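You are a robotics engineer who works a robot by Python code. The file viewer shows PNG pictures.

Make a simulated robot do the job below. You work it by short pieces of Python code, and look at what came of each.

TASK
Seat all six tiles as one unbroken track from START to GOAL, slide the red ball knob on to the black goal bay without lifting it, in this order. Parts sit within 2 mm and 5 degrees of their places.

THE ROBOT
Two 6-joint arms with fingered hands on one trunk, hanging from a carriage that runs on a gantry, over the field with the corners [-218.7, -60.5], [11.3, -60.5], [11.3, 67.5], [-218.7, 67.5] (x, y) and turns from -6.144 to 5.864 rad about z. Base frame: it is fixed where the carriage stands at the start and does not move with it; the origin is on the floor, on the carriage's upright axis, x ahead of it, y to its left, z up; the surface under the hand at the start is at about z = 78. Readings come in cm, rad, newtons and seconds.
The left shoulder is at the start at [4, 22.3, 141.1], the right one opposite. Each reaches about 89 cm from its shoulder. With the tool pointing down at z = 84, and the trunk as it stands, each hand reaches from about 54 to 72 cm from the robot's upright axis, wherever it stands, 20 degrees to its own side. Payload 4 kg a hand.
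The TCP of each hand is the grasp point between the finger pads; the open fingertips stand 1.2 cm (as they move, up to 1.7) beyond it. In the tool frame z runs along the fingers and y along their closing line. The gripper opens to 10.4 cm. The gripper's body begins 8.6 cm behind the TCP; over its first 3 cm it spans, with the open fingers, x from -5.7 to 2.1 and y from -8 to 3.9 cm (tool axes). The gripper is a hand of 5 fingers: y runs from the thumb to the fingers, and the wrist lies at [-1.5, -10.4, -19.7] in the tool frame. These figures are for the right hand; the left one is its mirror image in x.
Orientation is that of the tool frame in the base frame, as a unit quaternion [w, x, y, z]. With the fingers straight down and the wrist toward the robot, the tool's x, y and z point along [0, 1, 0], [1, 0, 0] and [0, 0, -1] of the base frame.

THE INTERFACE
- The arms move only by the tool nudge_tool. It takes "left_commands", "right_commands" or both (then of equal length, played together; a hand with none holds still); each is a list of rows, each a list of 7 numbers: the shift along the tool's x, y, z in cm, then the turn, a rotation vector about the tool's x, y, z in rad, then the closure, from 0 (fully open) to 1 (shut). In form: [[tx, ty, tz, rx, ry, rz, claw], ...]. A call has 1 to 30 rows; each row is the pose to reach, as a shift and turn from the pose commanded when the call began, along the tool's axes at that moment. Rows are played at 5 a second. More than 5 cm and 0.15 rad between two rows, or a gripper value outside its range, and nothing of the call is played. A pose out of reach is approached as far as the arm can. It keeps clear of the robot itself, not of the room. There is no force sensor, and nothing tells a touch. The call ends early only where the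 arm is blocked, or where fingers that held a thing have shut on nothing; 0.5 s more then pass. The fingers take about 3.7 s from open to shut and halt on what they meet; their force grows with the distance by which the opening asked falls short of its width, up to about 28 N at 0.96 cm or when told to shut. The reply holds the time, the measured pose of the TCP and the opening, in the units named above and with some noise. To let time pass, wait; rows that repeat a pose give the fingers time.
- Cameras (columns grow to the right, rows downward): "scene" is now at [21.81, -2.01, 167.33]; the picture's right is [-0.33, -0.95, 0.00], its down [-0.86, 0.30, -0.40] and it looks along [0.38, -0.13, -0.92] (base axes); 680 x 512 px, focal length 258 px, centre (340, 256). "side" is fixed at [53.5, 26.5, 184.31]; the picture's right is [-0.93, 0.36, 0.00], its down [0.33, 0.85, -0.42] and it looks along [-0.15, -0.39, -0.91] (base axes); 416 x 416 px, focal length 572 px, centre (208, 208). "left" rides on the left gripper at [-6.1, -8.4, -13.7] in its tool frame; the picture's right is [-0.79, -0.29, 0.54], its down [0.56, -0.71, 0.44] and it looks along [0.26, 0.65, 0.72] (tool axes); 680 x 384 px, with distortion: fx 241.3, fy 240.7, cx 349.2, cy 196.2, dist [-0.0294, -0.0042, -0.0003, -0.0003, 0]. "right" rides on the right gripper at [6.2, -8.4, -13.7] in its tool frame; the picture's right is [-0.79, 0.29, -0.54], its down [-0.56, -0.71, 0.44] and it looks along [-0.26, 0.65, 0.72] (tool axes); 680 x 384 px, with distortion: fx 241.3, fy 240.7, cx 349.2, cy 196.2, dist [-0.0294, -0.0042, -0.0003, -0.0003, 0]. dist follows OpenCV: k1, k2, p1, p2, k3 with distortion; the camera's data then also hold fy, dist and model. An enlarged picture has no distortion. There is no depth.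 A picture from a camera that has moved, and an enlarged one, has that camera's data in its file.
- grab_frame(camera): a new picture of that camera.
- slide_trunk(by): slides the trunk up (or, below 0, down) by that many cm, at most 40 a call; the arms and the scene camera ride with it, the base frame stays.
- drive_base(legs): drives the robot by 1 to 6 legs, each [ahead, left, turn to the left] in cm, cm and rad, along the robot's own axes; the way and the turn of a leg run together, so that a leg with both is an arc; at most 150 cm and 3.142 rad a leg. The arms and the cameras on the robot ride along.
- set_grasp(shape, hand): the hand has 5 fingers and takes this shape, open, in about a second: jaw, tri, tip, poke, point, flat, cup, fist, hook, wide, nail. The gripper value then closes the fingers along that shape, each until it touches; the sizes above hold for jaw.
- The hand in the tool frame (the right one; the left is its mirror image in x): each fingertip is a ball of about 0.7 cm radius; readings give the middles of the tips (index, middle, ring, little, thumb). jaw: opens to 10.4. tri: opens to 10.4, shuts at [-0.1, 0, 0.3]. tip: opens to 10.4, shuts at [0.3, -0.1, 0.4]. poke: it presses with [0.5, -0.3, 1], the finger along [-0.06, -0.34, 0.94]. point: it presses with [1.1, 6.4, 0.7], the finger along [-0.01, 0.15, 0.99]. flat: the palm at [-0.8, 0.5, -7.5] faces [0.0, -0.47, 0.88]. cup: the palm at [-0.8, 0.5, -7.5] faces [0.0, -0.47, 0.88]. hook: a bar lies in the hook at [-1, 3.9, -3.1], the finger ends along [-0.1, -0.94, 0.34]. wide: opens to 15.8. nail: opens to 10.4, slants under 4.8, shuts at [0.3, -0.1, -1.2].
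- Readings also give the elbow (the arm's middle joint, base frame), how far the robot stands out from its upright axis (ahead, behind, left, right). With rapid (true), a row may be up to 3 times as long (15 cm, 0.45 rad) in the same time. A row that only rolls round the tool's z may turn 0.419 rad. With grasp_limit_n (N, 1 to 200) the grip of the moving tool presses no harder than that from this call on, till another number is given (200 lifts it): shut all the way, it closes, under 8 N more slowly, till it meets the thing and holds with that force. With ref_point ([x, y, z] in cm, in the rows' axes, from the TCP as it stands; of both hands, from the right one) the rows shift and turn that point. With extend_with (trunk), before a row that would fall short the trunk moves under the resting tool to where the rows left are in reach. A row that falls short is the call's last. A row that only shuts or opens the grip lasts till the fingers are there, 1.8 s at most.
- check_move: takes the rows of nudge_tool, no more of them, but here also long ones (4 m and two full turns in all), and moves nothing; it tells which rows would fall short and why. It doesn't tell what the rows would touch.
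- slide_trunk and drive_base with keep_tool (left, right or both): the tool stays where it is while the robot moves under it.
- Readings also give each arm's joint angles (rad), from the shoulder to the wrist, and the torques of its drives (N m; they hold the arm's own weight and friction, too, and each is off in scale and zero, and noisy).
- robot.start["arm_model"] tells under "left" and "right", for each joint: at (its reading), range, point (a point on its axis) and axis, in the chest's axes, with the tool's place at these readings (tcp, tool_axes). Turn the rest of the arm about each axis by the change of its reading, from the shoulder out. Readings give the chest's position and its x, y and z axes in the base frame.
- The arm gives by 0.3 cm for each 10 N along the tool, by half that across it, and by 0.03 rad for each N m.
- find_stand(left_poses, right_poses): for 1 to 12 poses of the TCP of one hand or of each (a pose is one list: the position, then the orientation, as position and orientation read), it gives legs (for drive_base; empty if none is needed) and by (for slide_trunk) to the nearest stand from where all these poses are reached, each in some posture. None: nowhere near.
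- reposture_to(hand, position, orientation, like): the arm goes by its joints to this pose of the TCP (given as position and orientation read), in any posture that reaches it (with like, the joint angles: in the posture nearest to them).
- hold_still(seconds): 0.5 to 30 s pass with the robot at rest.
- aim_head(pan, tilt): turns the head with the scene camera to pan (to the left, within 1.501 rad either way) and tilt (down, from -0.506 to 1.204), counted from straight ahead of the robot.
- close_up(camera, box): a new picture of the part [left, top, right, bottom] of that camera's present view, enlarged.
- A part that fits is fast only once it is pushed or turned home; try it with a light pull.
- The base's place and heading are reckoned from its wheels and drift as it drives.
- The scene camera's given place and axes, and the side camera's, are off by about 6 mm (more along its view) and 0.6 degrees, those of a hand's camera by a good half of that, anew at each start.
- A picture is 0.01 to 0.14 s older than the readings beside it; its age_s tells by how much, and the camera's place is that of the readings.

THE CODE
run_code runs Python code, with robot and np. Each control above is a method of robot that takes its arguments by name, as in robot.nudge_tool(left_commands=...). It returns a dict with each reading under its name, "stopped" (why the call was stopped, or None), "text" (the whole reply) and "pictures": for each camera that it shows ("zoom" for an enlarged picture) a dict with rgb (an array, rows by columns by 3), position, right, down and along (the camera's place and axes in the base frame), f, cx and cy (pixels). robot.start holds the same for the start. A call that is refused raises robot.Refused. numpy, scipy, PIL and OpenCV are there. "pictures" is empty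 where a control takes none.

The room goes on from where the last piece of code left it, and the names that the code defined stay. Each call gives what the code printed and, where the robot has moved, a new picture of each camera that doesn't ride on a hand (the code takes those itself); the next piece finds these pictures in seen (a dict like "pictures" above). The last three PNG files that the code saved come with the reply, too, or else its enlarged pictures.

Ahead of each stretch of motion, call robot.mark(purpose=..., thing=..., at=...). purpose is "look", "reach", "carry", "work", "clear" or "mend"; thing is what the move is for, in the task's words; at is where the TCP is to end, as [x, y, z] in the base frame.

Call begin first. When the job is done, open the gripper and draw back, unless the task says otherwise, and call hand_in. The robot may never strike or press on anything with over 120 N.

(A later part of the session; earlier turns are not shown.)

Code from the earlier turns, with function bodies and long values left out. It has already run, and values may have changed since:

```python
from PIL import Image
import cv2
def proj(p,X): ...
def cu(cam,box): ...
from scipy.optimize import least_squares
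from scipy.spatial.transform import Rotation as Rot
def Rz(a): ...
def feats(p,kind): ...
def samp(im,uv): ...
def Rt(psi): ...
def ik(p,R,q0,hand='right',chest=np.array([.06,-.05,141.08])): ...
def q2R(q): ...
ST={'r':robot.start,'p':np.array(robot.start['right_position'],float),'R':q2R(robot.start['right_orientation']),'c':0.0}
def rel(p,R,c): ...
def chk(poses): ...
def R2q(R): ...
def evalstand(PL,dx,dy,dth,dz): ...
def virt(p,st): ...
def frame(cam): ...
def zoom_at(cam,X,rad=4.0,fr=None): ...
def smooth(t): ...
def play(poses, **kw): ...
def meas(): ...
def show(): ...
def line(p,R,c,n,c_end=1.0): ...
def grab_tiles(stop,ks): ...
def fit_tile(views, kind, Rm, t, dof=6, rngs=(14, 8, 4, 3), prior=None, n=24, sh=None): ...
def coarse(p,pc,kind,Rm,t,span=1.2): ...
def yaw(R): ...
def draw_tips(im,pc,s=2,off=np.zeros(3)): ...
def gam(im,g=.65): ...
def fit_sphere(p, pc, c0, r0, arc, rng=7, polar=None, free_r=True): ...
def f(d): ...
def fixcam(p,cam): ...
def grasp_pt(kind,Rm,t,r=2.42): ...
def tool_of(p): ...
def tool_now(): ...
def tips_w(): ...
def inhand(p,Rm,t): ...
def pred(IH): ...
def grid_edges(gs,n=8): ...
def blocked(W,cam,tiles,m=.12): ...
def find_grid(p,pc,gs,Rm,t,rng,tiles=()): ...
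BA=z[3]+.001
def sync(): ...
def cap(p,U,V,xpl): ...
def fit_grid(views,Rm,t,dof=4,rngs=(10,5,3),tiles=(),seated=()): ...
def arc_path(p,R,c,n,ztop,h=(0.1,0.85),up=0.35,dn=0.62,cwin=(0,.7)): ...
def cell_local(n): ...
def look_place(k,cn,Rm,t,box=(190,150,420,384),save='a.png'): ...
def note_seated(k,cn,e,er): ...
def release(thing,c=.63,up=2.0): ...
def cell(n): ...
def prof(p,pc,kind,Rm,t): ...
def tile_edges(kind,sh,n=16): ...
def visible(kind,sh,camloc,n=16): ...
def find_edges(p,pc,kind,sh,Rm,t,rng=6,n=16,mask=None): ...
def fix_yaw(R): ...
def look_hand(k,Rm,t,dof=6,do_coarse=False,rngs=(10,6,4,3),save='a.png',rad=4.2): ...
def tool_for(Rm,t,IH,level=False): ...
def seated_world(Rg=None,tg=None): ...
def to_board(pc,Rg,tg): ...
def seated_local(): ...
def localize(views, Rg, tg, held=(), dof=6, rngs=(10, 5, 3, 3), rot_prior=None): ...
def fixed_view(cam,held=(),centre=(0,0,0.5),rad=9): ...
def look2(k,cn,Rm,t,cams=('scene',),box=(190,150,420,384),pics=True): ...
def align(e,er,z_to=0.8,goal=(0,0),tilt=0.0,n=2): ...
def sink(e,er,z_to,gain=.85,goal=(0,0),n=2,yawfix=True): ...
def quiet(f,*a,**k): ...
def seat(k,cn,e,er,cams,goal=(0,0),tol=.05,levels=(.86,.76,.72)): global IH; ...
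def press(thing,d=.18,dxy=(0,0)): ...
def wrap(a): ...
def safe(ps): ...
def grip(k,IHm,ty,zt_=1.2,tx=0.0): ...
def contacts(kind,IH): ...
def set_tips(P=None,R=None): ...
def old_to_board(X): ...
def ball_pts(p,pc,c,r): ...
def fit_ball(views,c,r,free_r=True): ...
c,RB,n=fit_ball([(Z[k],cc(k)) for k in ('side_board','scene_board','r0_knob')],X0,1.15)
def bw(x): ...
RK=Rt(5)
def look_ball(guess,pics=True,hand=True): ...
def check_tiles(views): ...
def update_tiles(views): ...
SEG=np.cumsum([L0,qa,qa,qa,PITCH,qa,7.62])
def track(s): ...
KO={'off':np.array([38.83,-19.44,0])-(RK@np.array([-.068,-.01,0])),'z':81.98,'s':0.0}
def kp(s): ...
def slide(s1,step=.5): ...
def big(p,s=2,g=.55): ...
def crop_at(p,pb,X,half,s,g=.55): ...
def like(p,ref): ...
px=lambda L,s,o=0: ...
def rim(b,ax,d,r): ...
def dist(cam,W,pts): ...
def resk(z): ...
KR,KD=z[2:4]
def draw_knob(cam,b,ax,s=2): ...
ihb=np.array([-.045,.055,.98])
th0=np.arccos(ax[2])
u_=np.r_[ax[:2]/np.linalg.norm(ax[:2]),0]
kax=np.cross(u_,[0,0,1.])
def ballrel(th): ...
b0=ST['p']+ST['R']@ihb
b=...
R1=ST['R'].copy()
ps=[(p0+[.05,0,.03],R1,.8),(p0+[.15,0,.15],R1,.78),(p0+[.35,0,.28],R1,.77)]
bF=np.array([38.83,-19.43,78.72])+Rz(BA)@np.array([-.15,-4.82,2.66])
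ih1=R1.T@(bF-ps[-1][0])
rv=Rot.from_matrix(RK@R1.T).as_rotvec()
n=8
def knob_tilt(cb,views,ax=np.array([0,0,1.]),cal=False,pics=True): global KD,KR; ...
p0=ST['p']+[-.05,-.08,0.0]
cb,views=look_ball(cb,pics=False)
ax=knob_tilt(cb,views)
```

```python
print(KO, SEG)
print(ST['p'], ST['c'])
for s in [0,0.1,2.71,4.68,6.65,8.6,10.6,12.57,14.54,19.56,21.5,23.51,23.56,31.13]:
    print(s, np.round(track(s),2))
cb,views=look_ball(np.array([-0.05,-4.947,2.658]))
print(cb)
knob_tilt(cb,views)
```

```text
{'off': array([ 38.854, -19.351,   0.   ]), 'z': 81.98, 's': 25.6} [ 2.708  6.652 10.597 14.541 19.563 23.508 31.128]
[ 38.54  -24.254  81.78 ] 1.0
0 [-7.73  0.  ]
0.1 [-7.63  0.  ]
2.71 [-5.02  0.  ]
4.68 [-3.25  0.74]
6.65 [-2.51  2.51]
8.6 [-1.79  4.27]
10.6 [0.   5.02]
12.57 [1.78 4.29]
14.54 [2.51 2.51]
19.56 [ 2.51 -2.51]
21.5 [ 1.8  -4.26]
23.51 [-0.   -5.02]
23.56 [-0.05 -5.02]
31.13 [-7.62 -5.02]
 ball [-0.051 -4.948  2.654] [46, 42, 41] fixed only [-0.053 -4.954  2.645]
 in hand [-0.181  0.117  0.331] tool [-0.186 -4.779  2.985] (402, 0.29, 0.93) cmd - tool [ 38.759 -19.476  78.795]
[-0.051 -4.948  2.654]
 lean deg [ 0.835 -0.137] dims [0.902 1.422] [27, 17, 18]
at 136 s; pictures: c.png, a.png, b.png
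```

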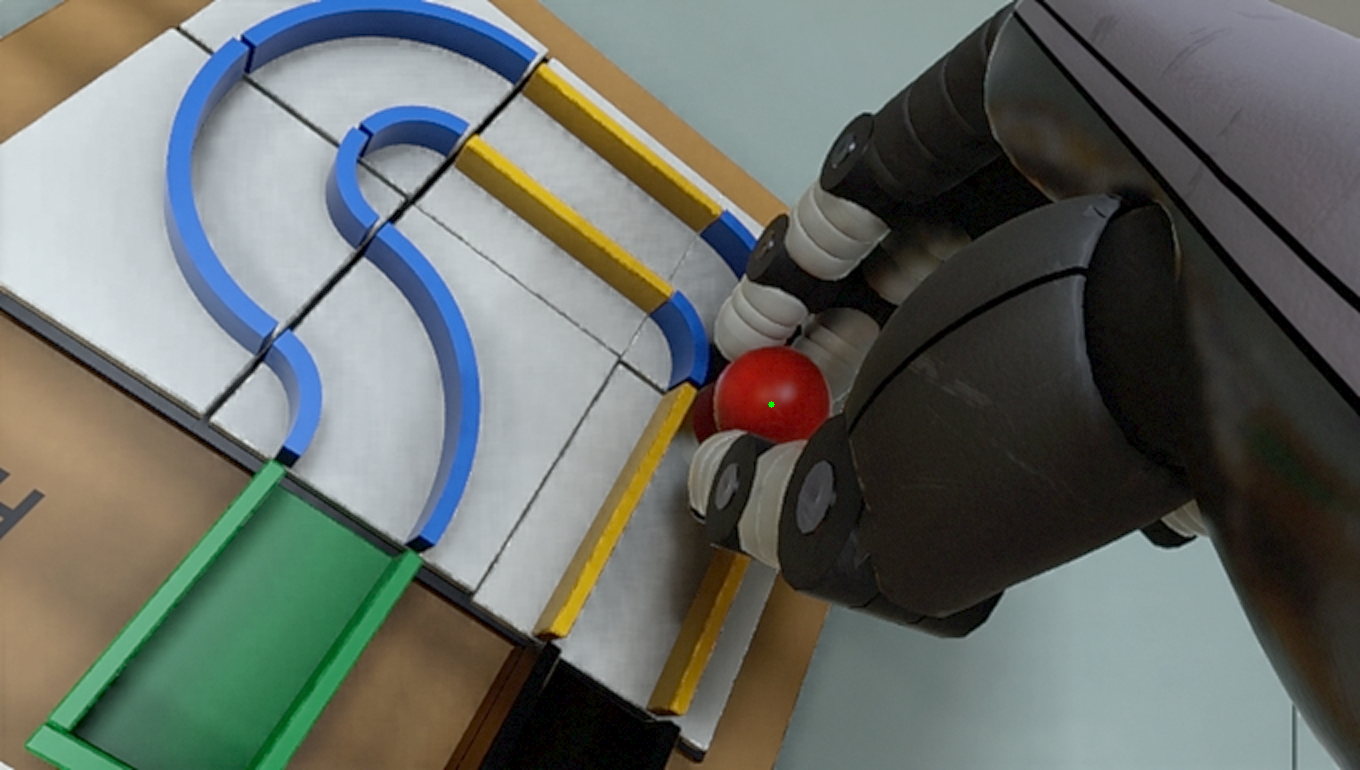

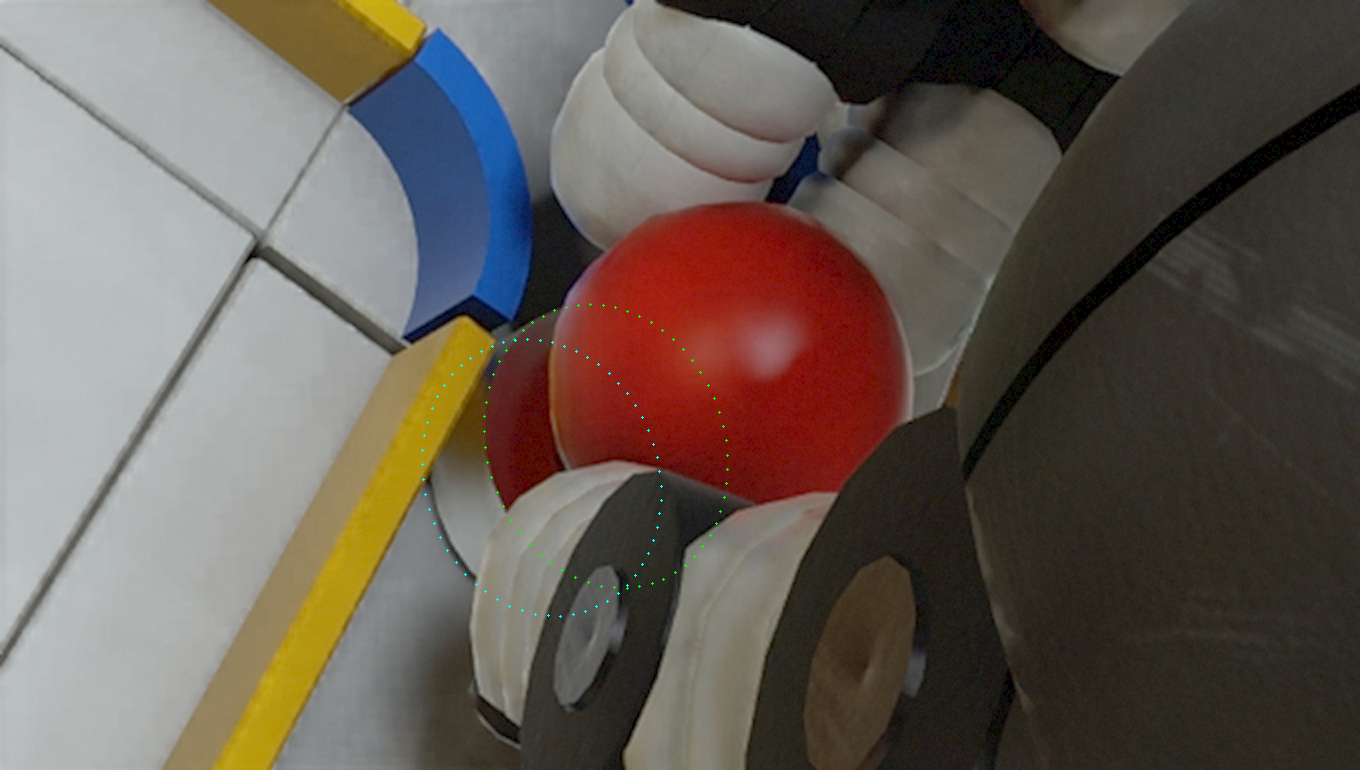

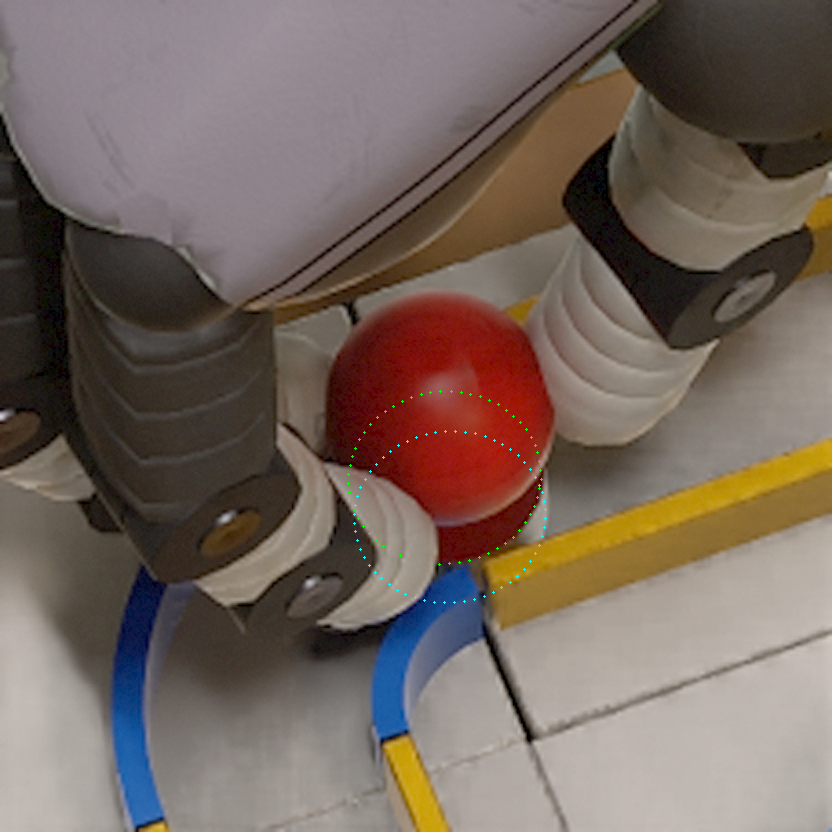

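```python
KO['off']=np.array([38.78,-19.45,0])-RK@np.array([-.18,.118,0]); KO['off'][2]=0
KO['z']=81.77; KO['s']=23.56
def slide(s1,step=.5):
    s0=KO['s'];n=int(np.ceil(abs(s1-s0)/step))+1;w=np.ones(n);w[0]=w[-1]=.5
    ss=s0+np.cumsum(w)/w.sum()*(s1-s0)
    r=play([(kp(s),RK,1.0) for s in ss]);KO['s']=s1;show();return r
print(KO, kp(23.56))
robot.mark(purpose='mend',thing='red ball knob',at=[float(v) for v in kp(0.1)])
slide(18.9,.45)
cb,views=look_ball(np.r_[track(KO['s']),2.66])
print('want',track(KO['s']))
knob_tilt(cb,views)
```

```text
{'off': array([ 38.647, -19.281,   0.   ]), 'z': 81.77, 's': 23.56} [ 38.56  -24.303  81.77 ]
t 138.4 cmd [ 41.145 -21.146  81.77 ] meas [ 41.17 -21.07  81.88] diff [0.025 0.076 0.11 ] rot err [-0.004  0.001 -0.001] w 1.22 chest [1.86, 10.18, 141.07]
 tips [[0.76, 1.31, 0.45], [-1.0, 1.4, 0.38], [0.02, -1.47, 0.29]] tq [1.08, 5.04, -0.11, 4.51, -0.92, 0.74, -0.05]
 ball [ 2.488 -1.888  2.704] [48, 43, 43] fixed only [ 2.485 -1.9    2.684]
 in hand [-0.176  0.065  0.33 ] tool [ 2.405 -1.718  3.033] (325, 0.27, 0.96) cmd - tool [ 38.752 -19.411  78.737]
want [ 2.511 -1.848]
 lean deg [0.083 0.444] dims [0.902 1.421] [25, 18, 17]
at 138 s; pictures: scene, side, c.png, a.png, b.png
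```

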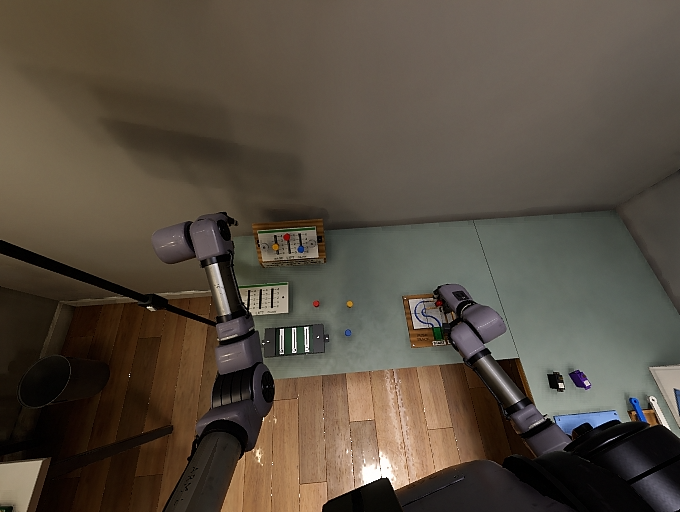

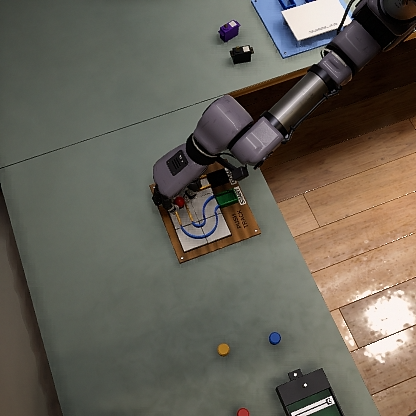

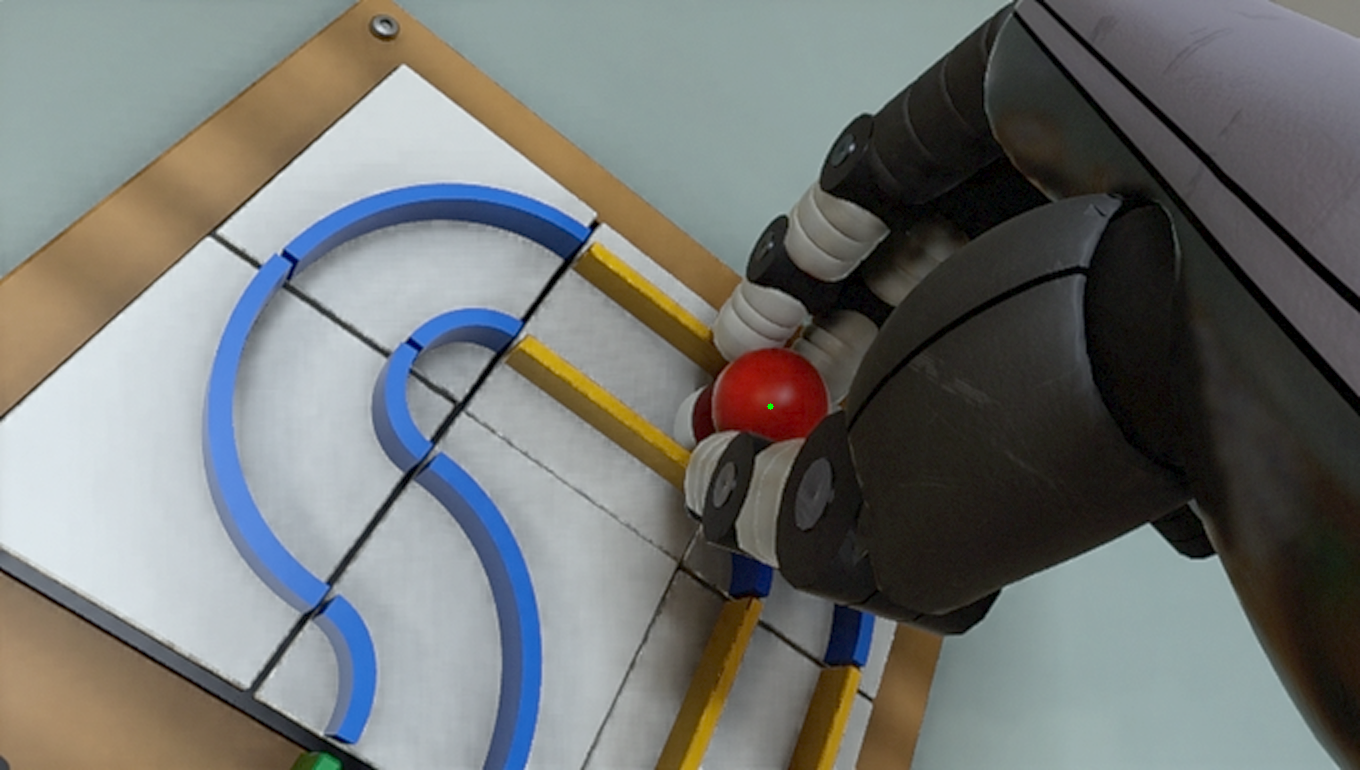

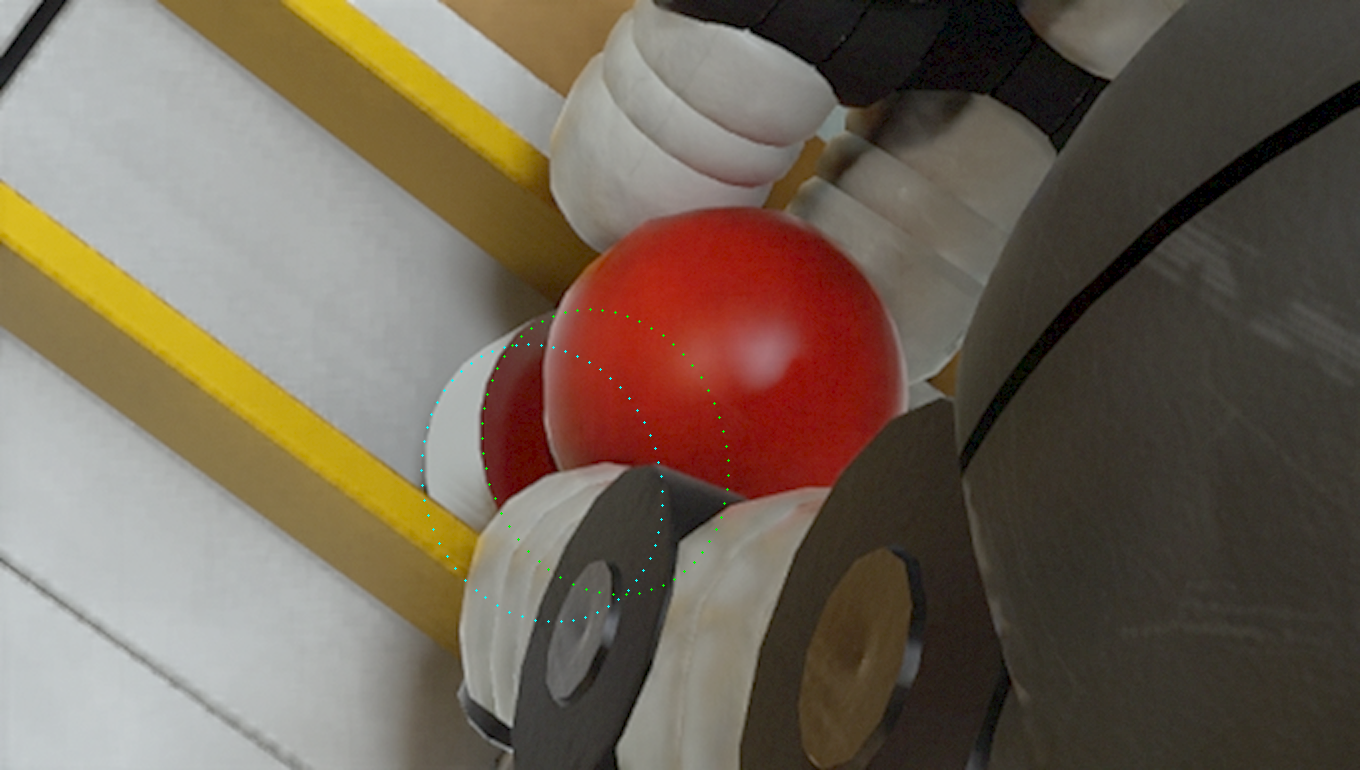

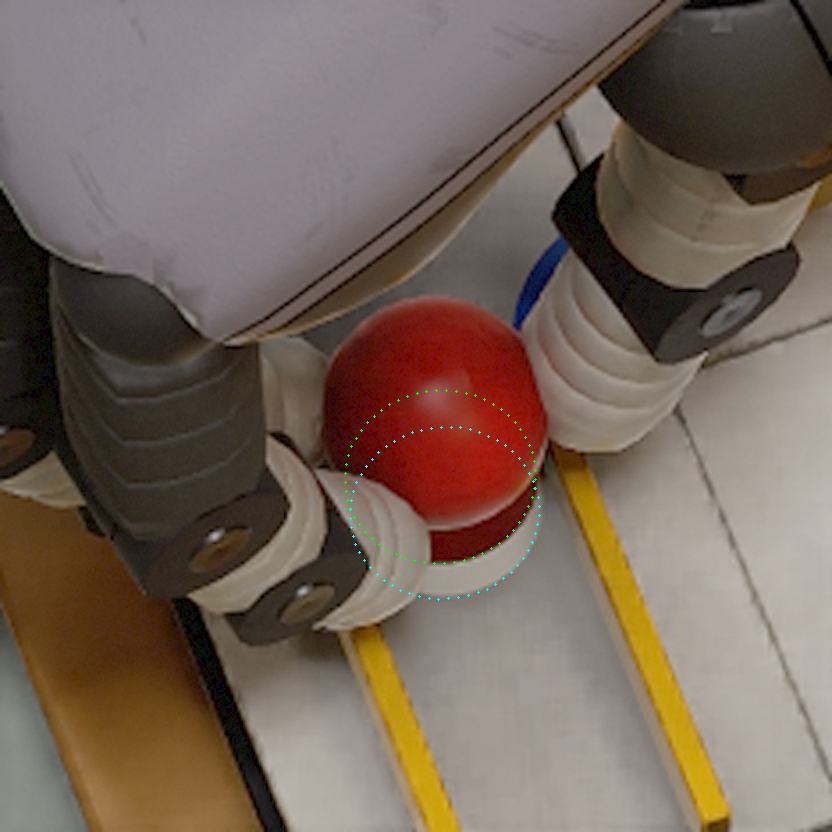

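```python
KO['z']=81.75
slide(10.0,.45)
cb,views=look_ball(np.r_[track(KO['s']),2.66])
print('want',track(KO['s']))
knob_tilt(cb,views)
```

```text
t 143.0 cmd [ 38.09  -14.325  81.75 ] meas [ 38.1  -14.29  81.8 ] diff [0.01  0.035 0.05 ] rot err [-0.003  0.003 -0.001] w 1.22 chest [1.86, 10.17, 141.07]
 tips [[0.76, 1.31, 0.45], [-1.0, 1.4, 0.38], [0.02, -1.47, 0.29]] tq [-0.1, 2.13, 0.04, 5.11, -0.88, 0.81, 0.0]
 ball [-0.645  4.923  2.56 ] [41, 29, 43] fixed only [-0.631  4.976  2.672]
 in hand [-0.154  0.112  0.375] tool [-0.775  5.064  2.935] (228, 0.41, 0.85) cmd - tool [ 38.829 -19.395  78.815]
want [-0.591  4.952]
 lean deg [ 0.759 -1.45 ] dims [0.902 1.422] [25, 16, 18]
at 143 s; pictures: scene, side, c.png, a.png, b.png
```

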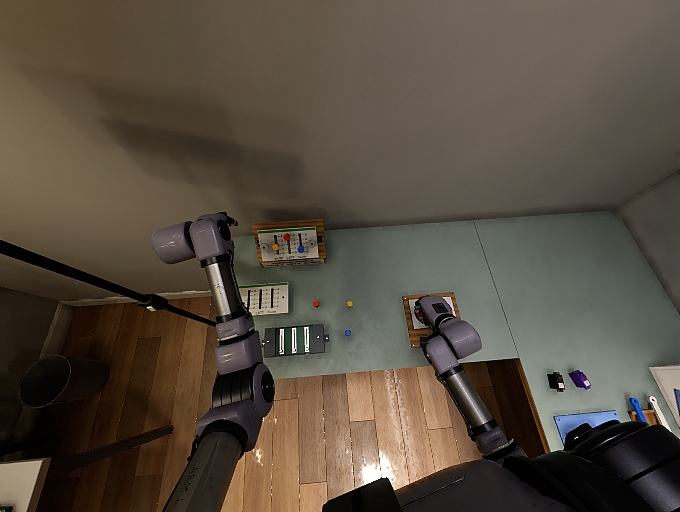

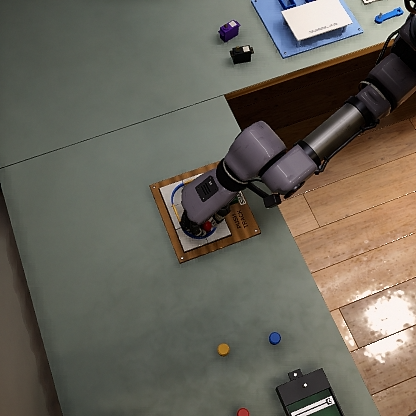

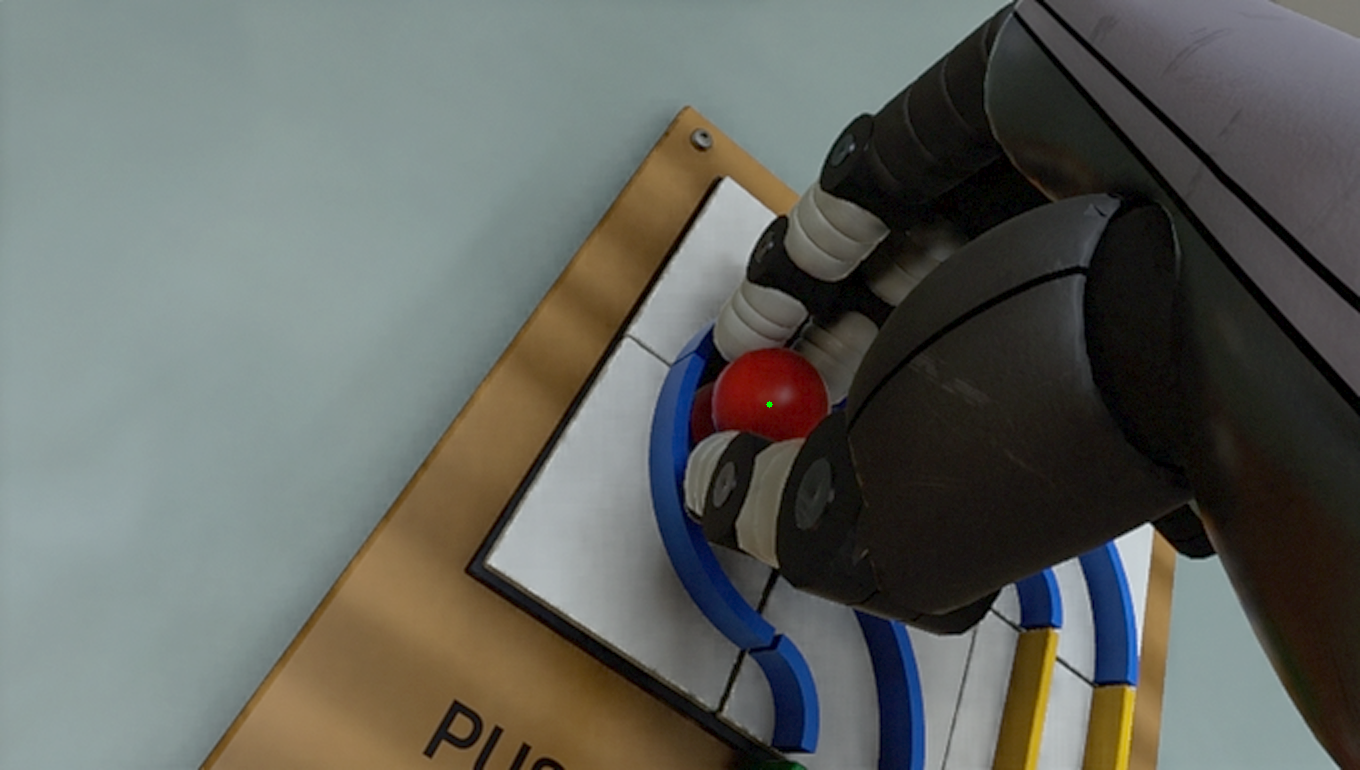

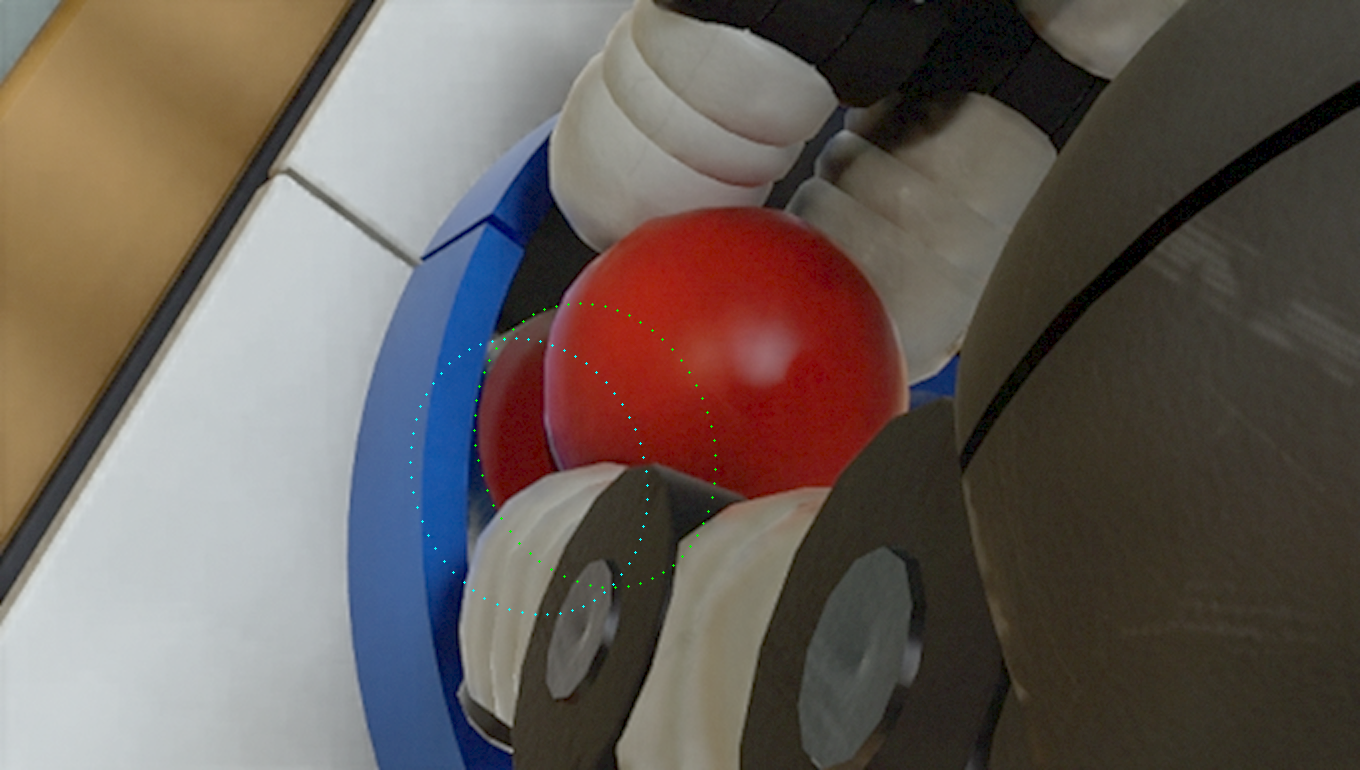

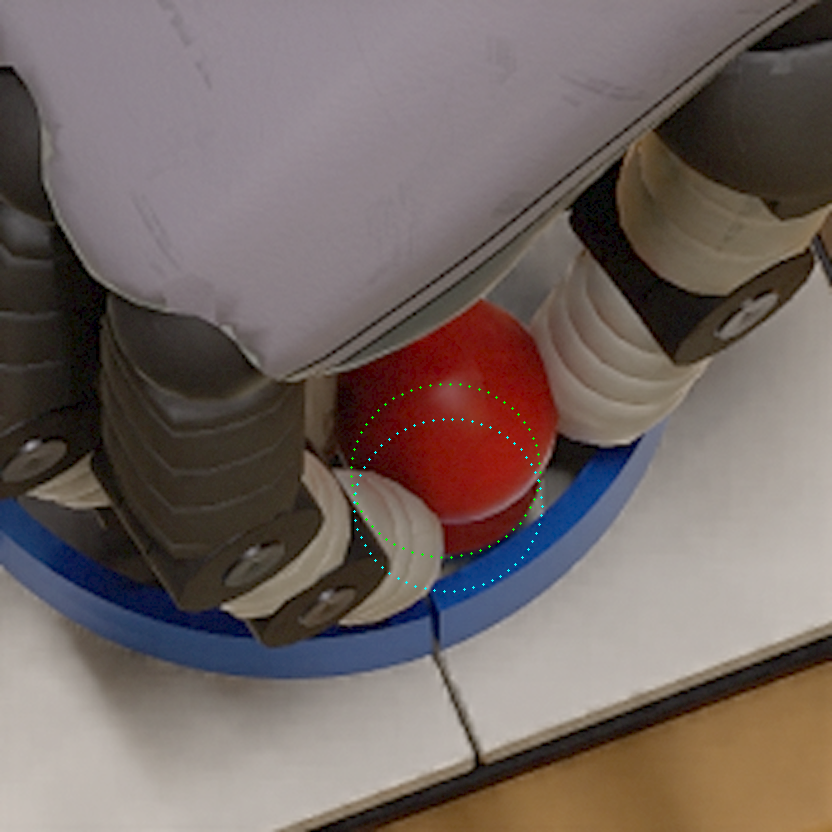

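```python
slide(0.1,.45)
cb,views=look_ball(np.r_[track(KO['s']),2.66])
print('want',track(KO['s']))
knob_tilt(cb,views)
```

```text
t 147.9 cmd [ 31.017 -19.229  81.75 ] meas [ 30.91 -19.18  81.68] diff [-0.107  0.049 -0.07 ] rot err [-0.003  0.003 -0.001] w 1.25 chest [1.85, 10.18, 141.07]
 tips [[0.76, 1.31, 0.45], [-1.0, 1.4, 0.38], [0.02, -1.47, 0.29]] tq [-3.3, 2.67, -0.08, 4.59, -0.93, 0.84, 0.02]
 ball [-7.696  0.011  2.749] [40, 35, 42] fixed only [-7.712 -0.025  2.651]
 in hand [-0.148  0.089  0.326] tool [-7.797  0.152  3.075] (178, 0.38, 0.82) cmd - tool [ 38.813 -19.434  78.675]
want [-7.63  0.  ]
 lean deg [ 1.562 -1.652] dims [0.903 1.422] [25, 17, 20]
at 148 s; pictures: scene, side, c.png, a.png, b.png
```

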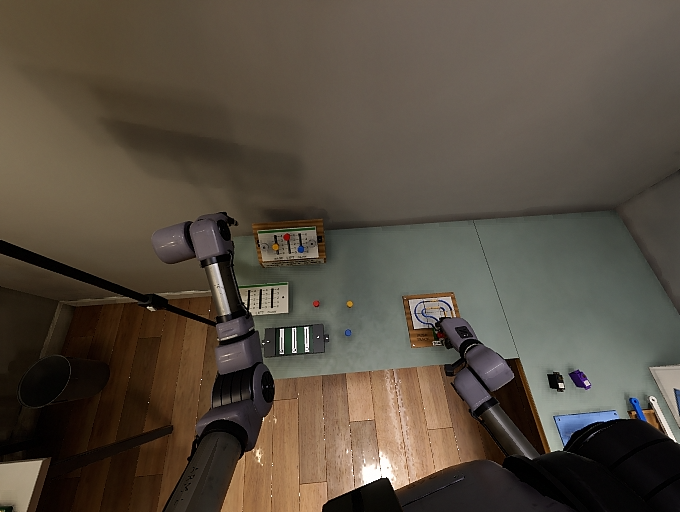

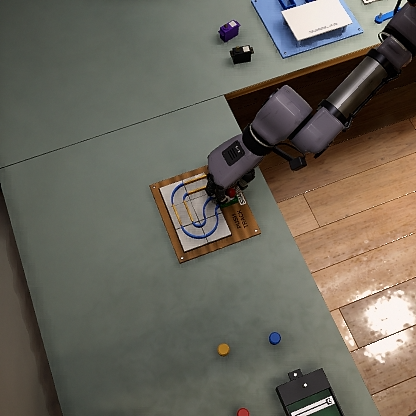

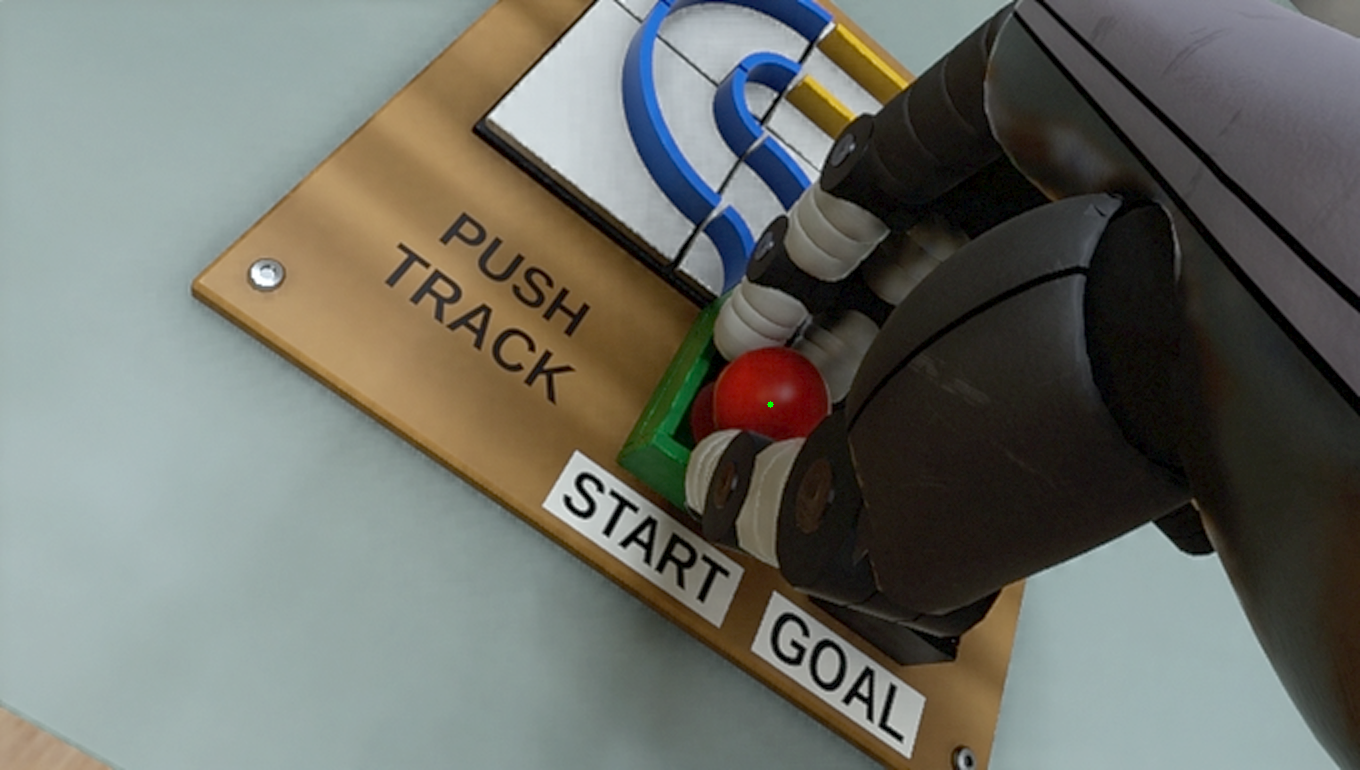

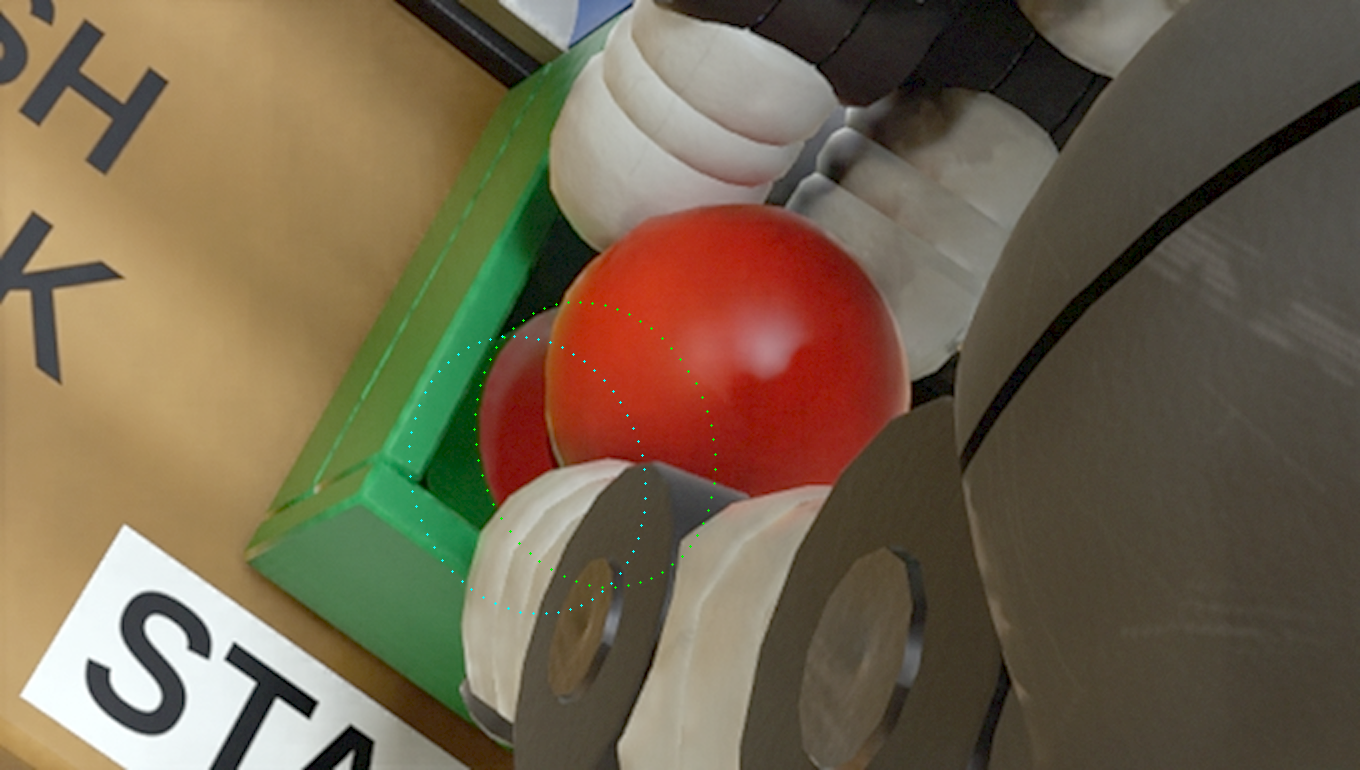

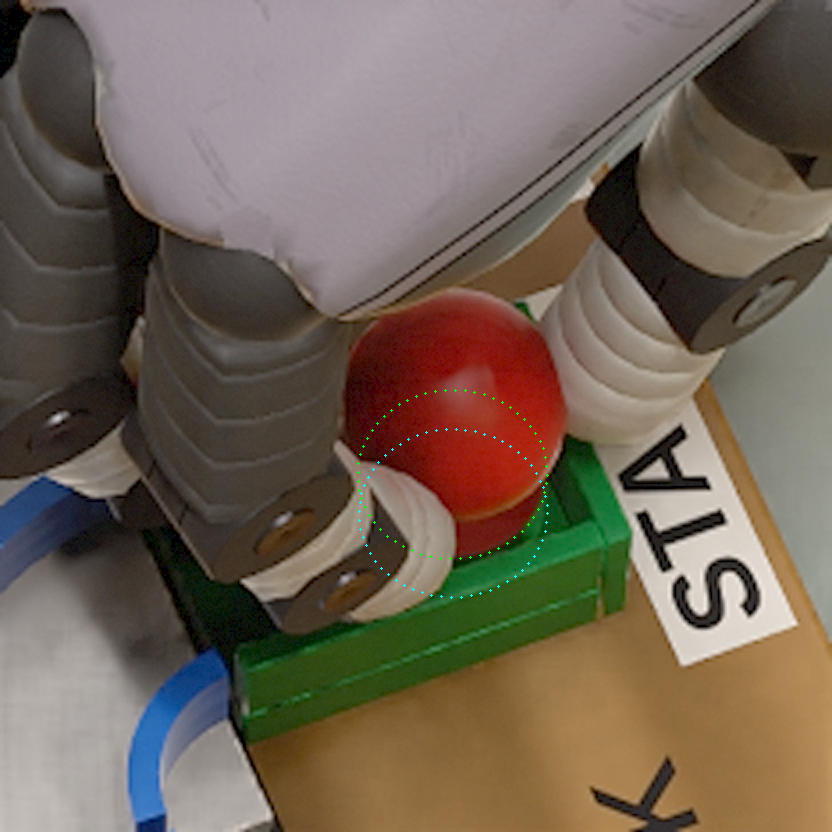

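```python
check_tiles(views[:2])
```

```text
FL E [0.011 0.048 0.397] [ 0.309 -0.203  0.263] (268, 0.17, 1.0) [131, 137]
NR F [ 0.015 -0.002  0.358] [ 0.108 -0.121  0.283] (226, 0.24, 1.0) [76, 150]
FM B [ 0.006 -0.004  0.43 ] [0.945 0.006 0.263] (323, 0.19, 0.96) [177, 146]
FR A [0.016 0.028 0.376] [ 0.601 -0.532  0.231] (283, 0.15, 1.0) [146, 137]
NM D [ 0.028 -0.02   0.407] [0.66  0.395 0.87 ] (213, 0.13, 1.0) [98, 115]
NL C [-0.001  0.005  0.392] [ 0.445  0.346 -0.141] (277, 0.19, 1.0) [138, 139]
at 148 s; pictures: none, as the robot has not moved
```

```python
robot.mark(purpose='work',thing='red ball knob',at=[float(v) for v in kp(SEG[-1])])
slide(12.6,.46)
cb,views=look_ball(np.r_[track(KO['s']),2.66])
print('want',track(KO['s']))
knob_tilt(cb,views)
```

```text
t 154.2 cmd [ 40.474 -15.029  81.75 ] meas [ 40.61 -14.91  81.8 ] diff [0.136 0.119 0.05 ] rot err [-0.003  0.003 -0.001] w 1.31 chest [1.86, 10.17, 141.07]
 tips [[0.76, 1.31, 0.45], [-1.0, 1.4, 0.38], [0.02, -1.47, 0.29]] tq [0.98, 3.03, -0.05, 5.09, -0.94, 0.88, 0.02]
 ball [1.892 4.212 2.65 ] [43, 35, 42] fixed only [1.918 4.338 2.955]
 in hand [-0.159  0.084  0.293] tool [1.794 4.363 2.944] (216, 0.4, 0.84) cmd - tool [ 38.65  -19.379  78.806]
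want [1.797 4.265]
 lean deg [0.532 0.261] dims [0.902 1.421] [22, 16, 19]
at 154 s; pictures: scene, side, c.png, a.png, b.png
```

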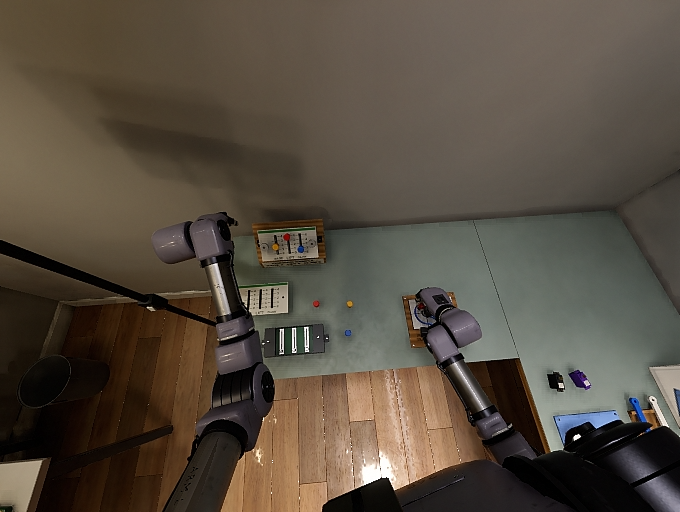

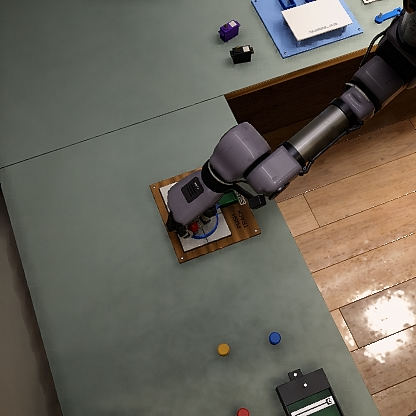

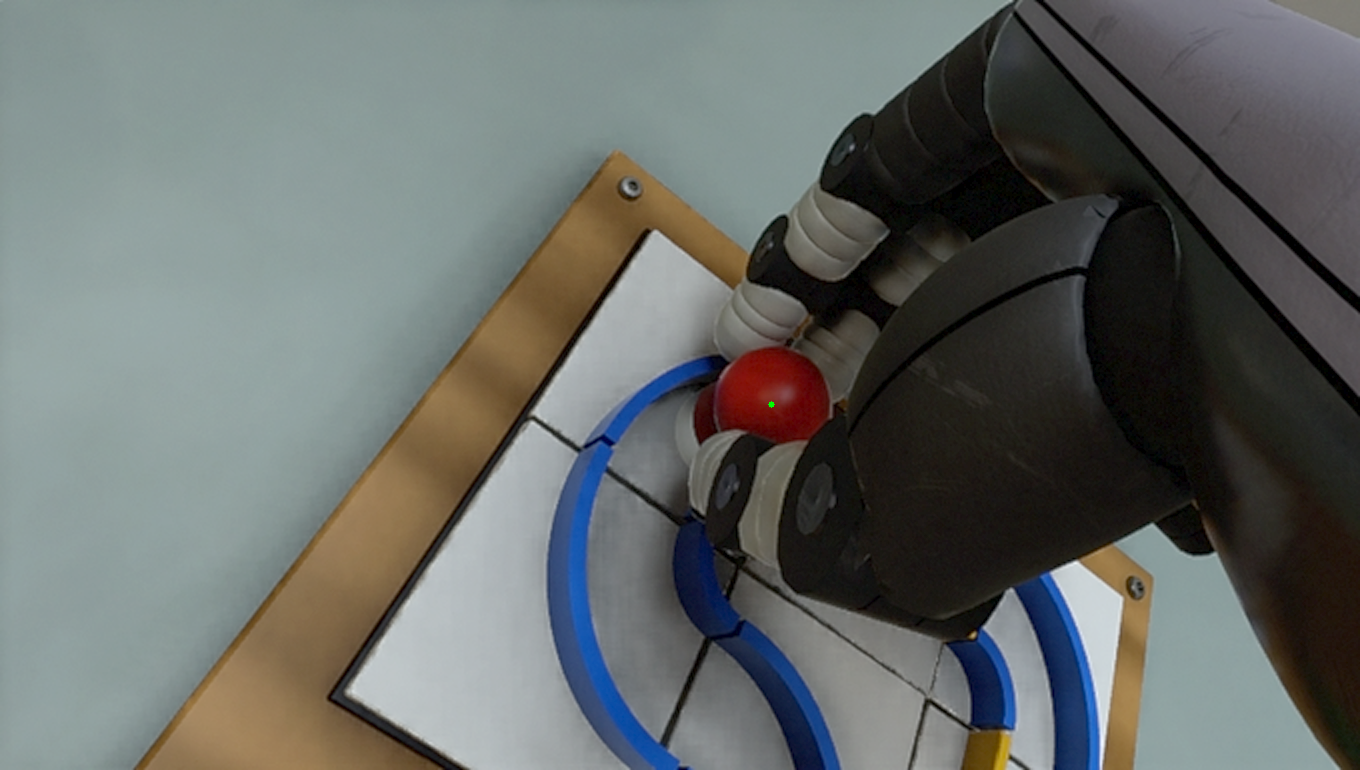

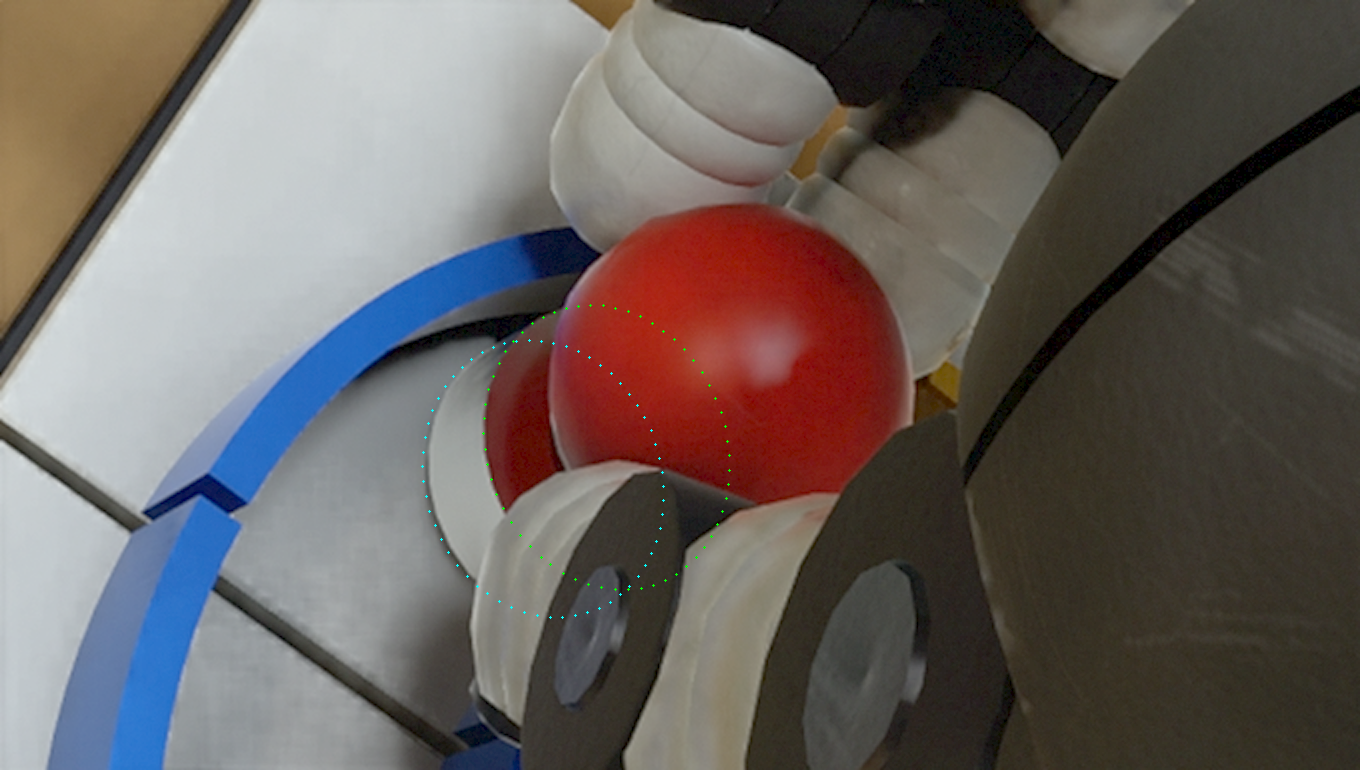

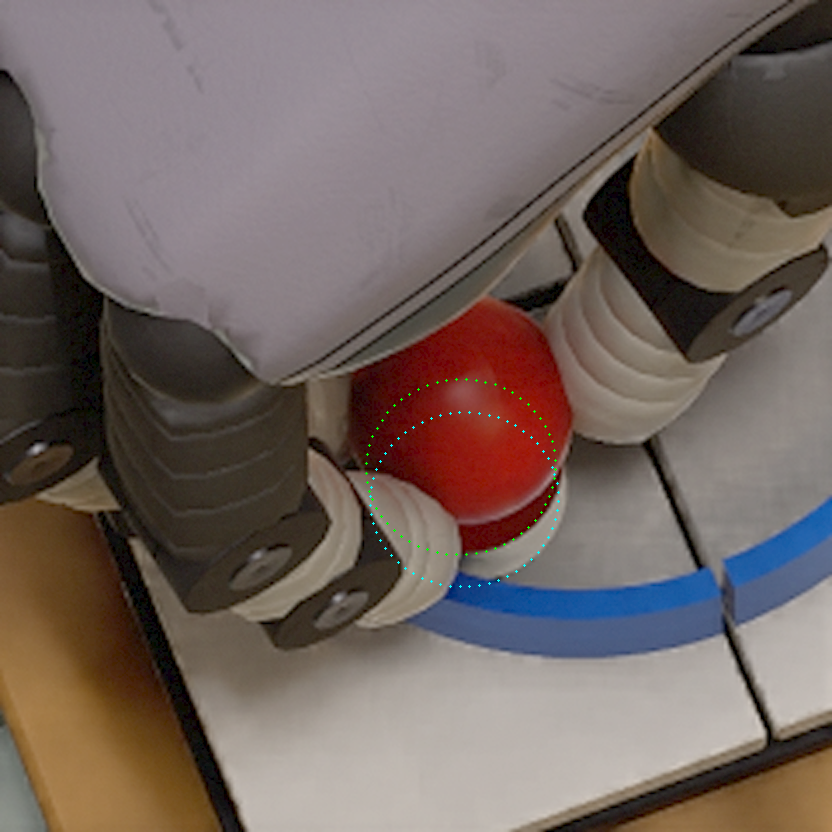

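```python
KO['z']=81.78
KO['off'][0]-=0.04
slide(14.15,.35)
cb,views=look_ball(np.r_[track(KO['s']),2.66])
print('want',track(KO['s']))
knob_tilt(cb,views)
```

```text
t 155.6 cmd [ 41.107 -16.397  81.78 ] meas [ 41.03 -16.44  81.85] diff [-0.077 -0.043  0.07 ] rot err [-0.003  0.003 -0.001] w 1.31 chest [1.86, 10.16, 141.07]
 tips [[0.76, 1.31, 0.45], [-1.0, 1.4, 0.38], [0.02, -1.47, 0.29]] tq [1.67, 3.75, -0.12, 4.89, -0.84, 0.87, 0.02]
 ball [2.416 2.84  2.723] [44, 41, 43] fixed only [2.426 2.901 2.874]
 in hand [-0.159  0.093  0.322] tool [2.311 2.99  3.046] (251, 0.4, 0.84) cmd - tool [ 38.776 -19.371  78.734]
want [2.481 2.901]
 lean deg [1.75  1.022] dims [0.902 1.421] [21, 16, 16]
at 156 s; pictures: scene, side, c.png, a.png, b.png
```

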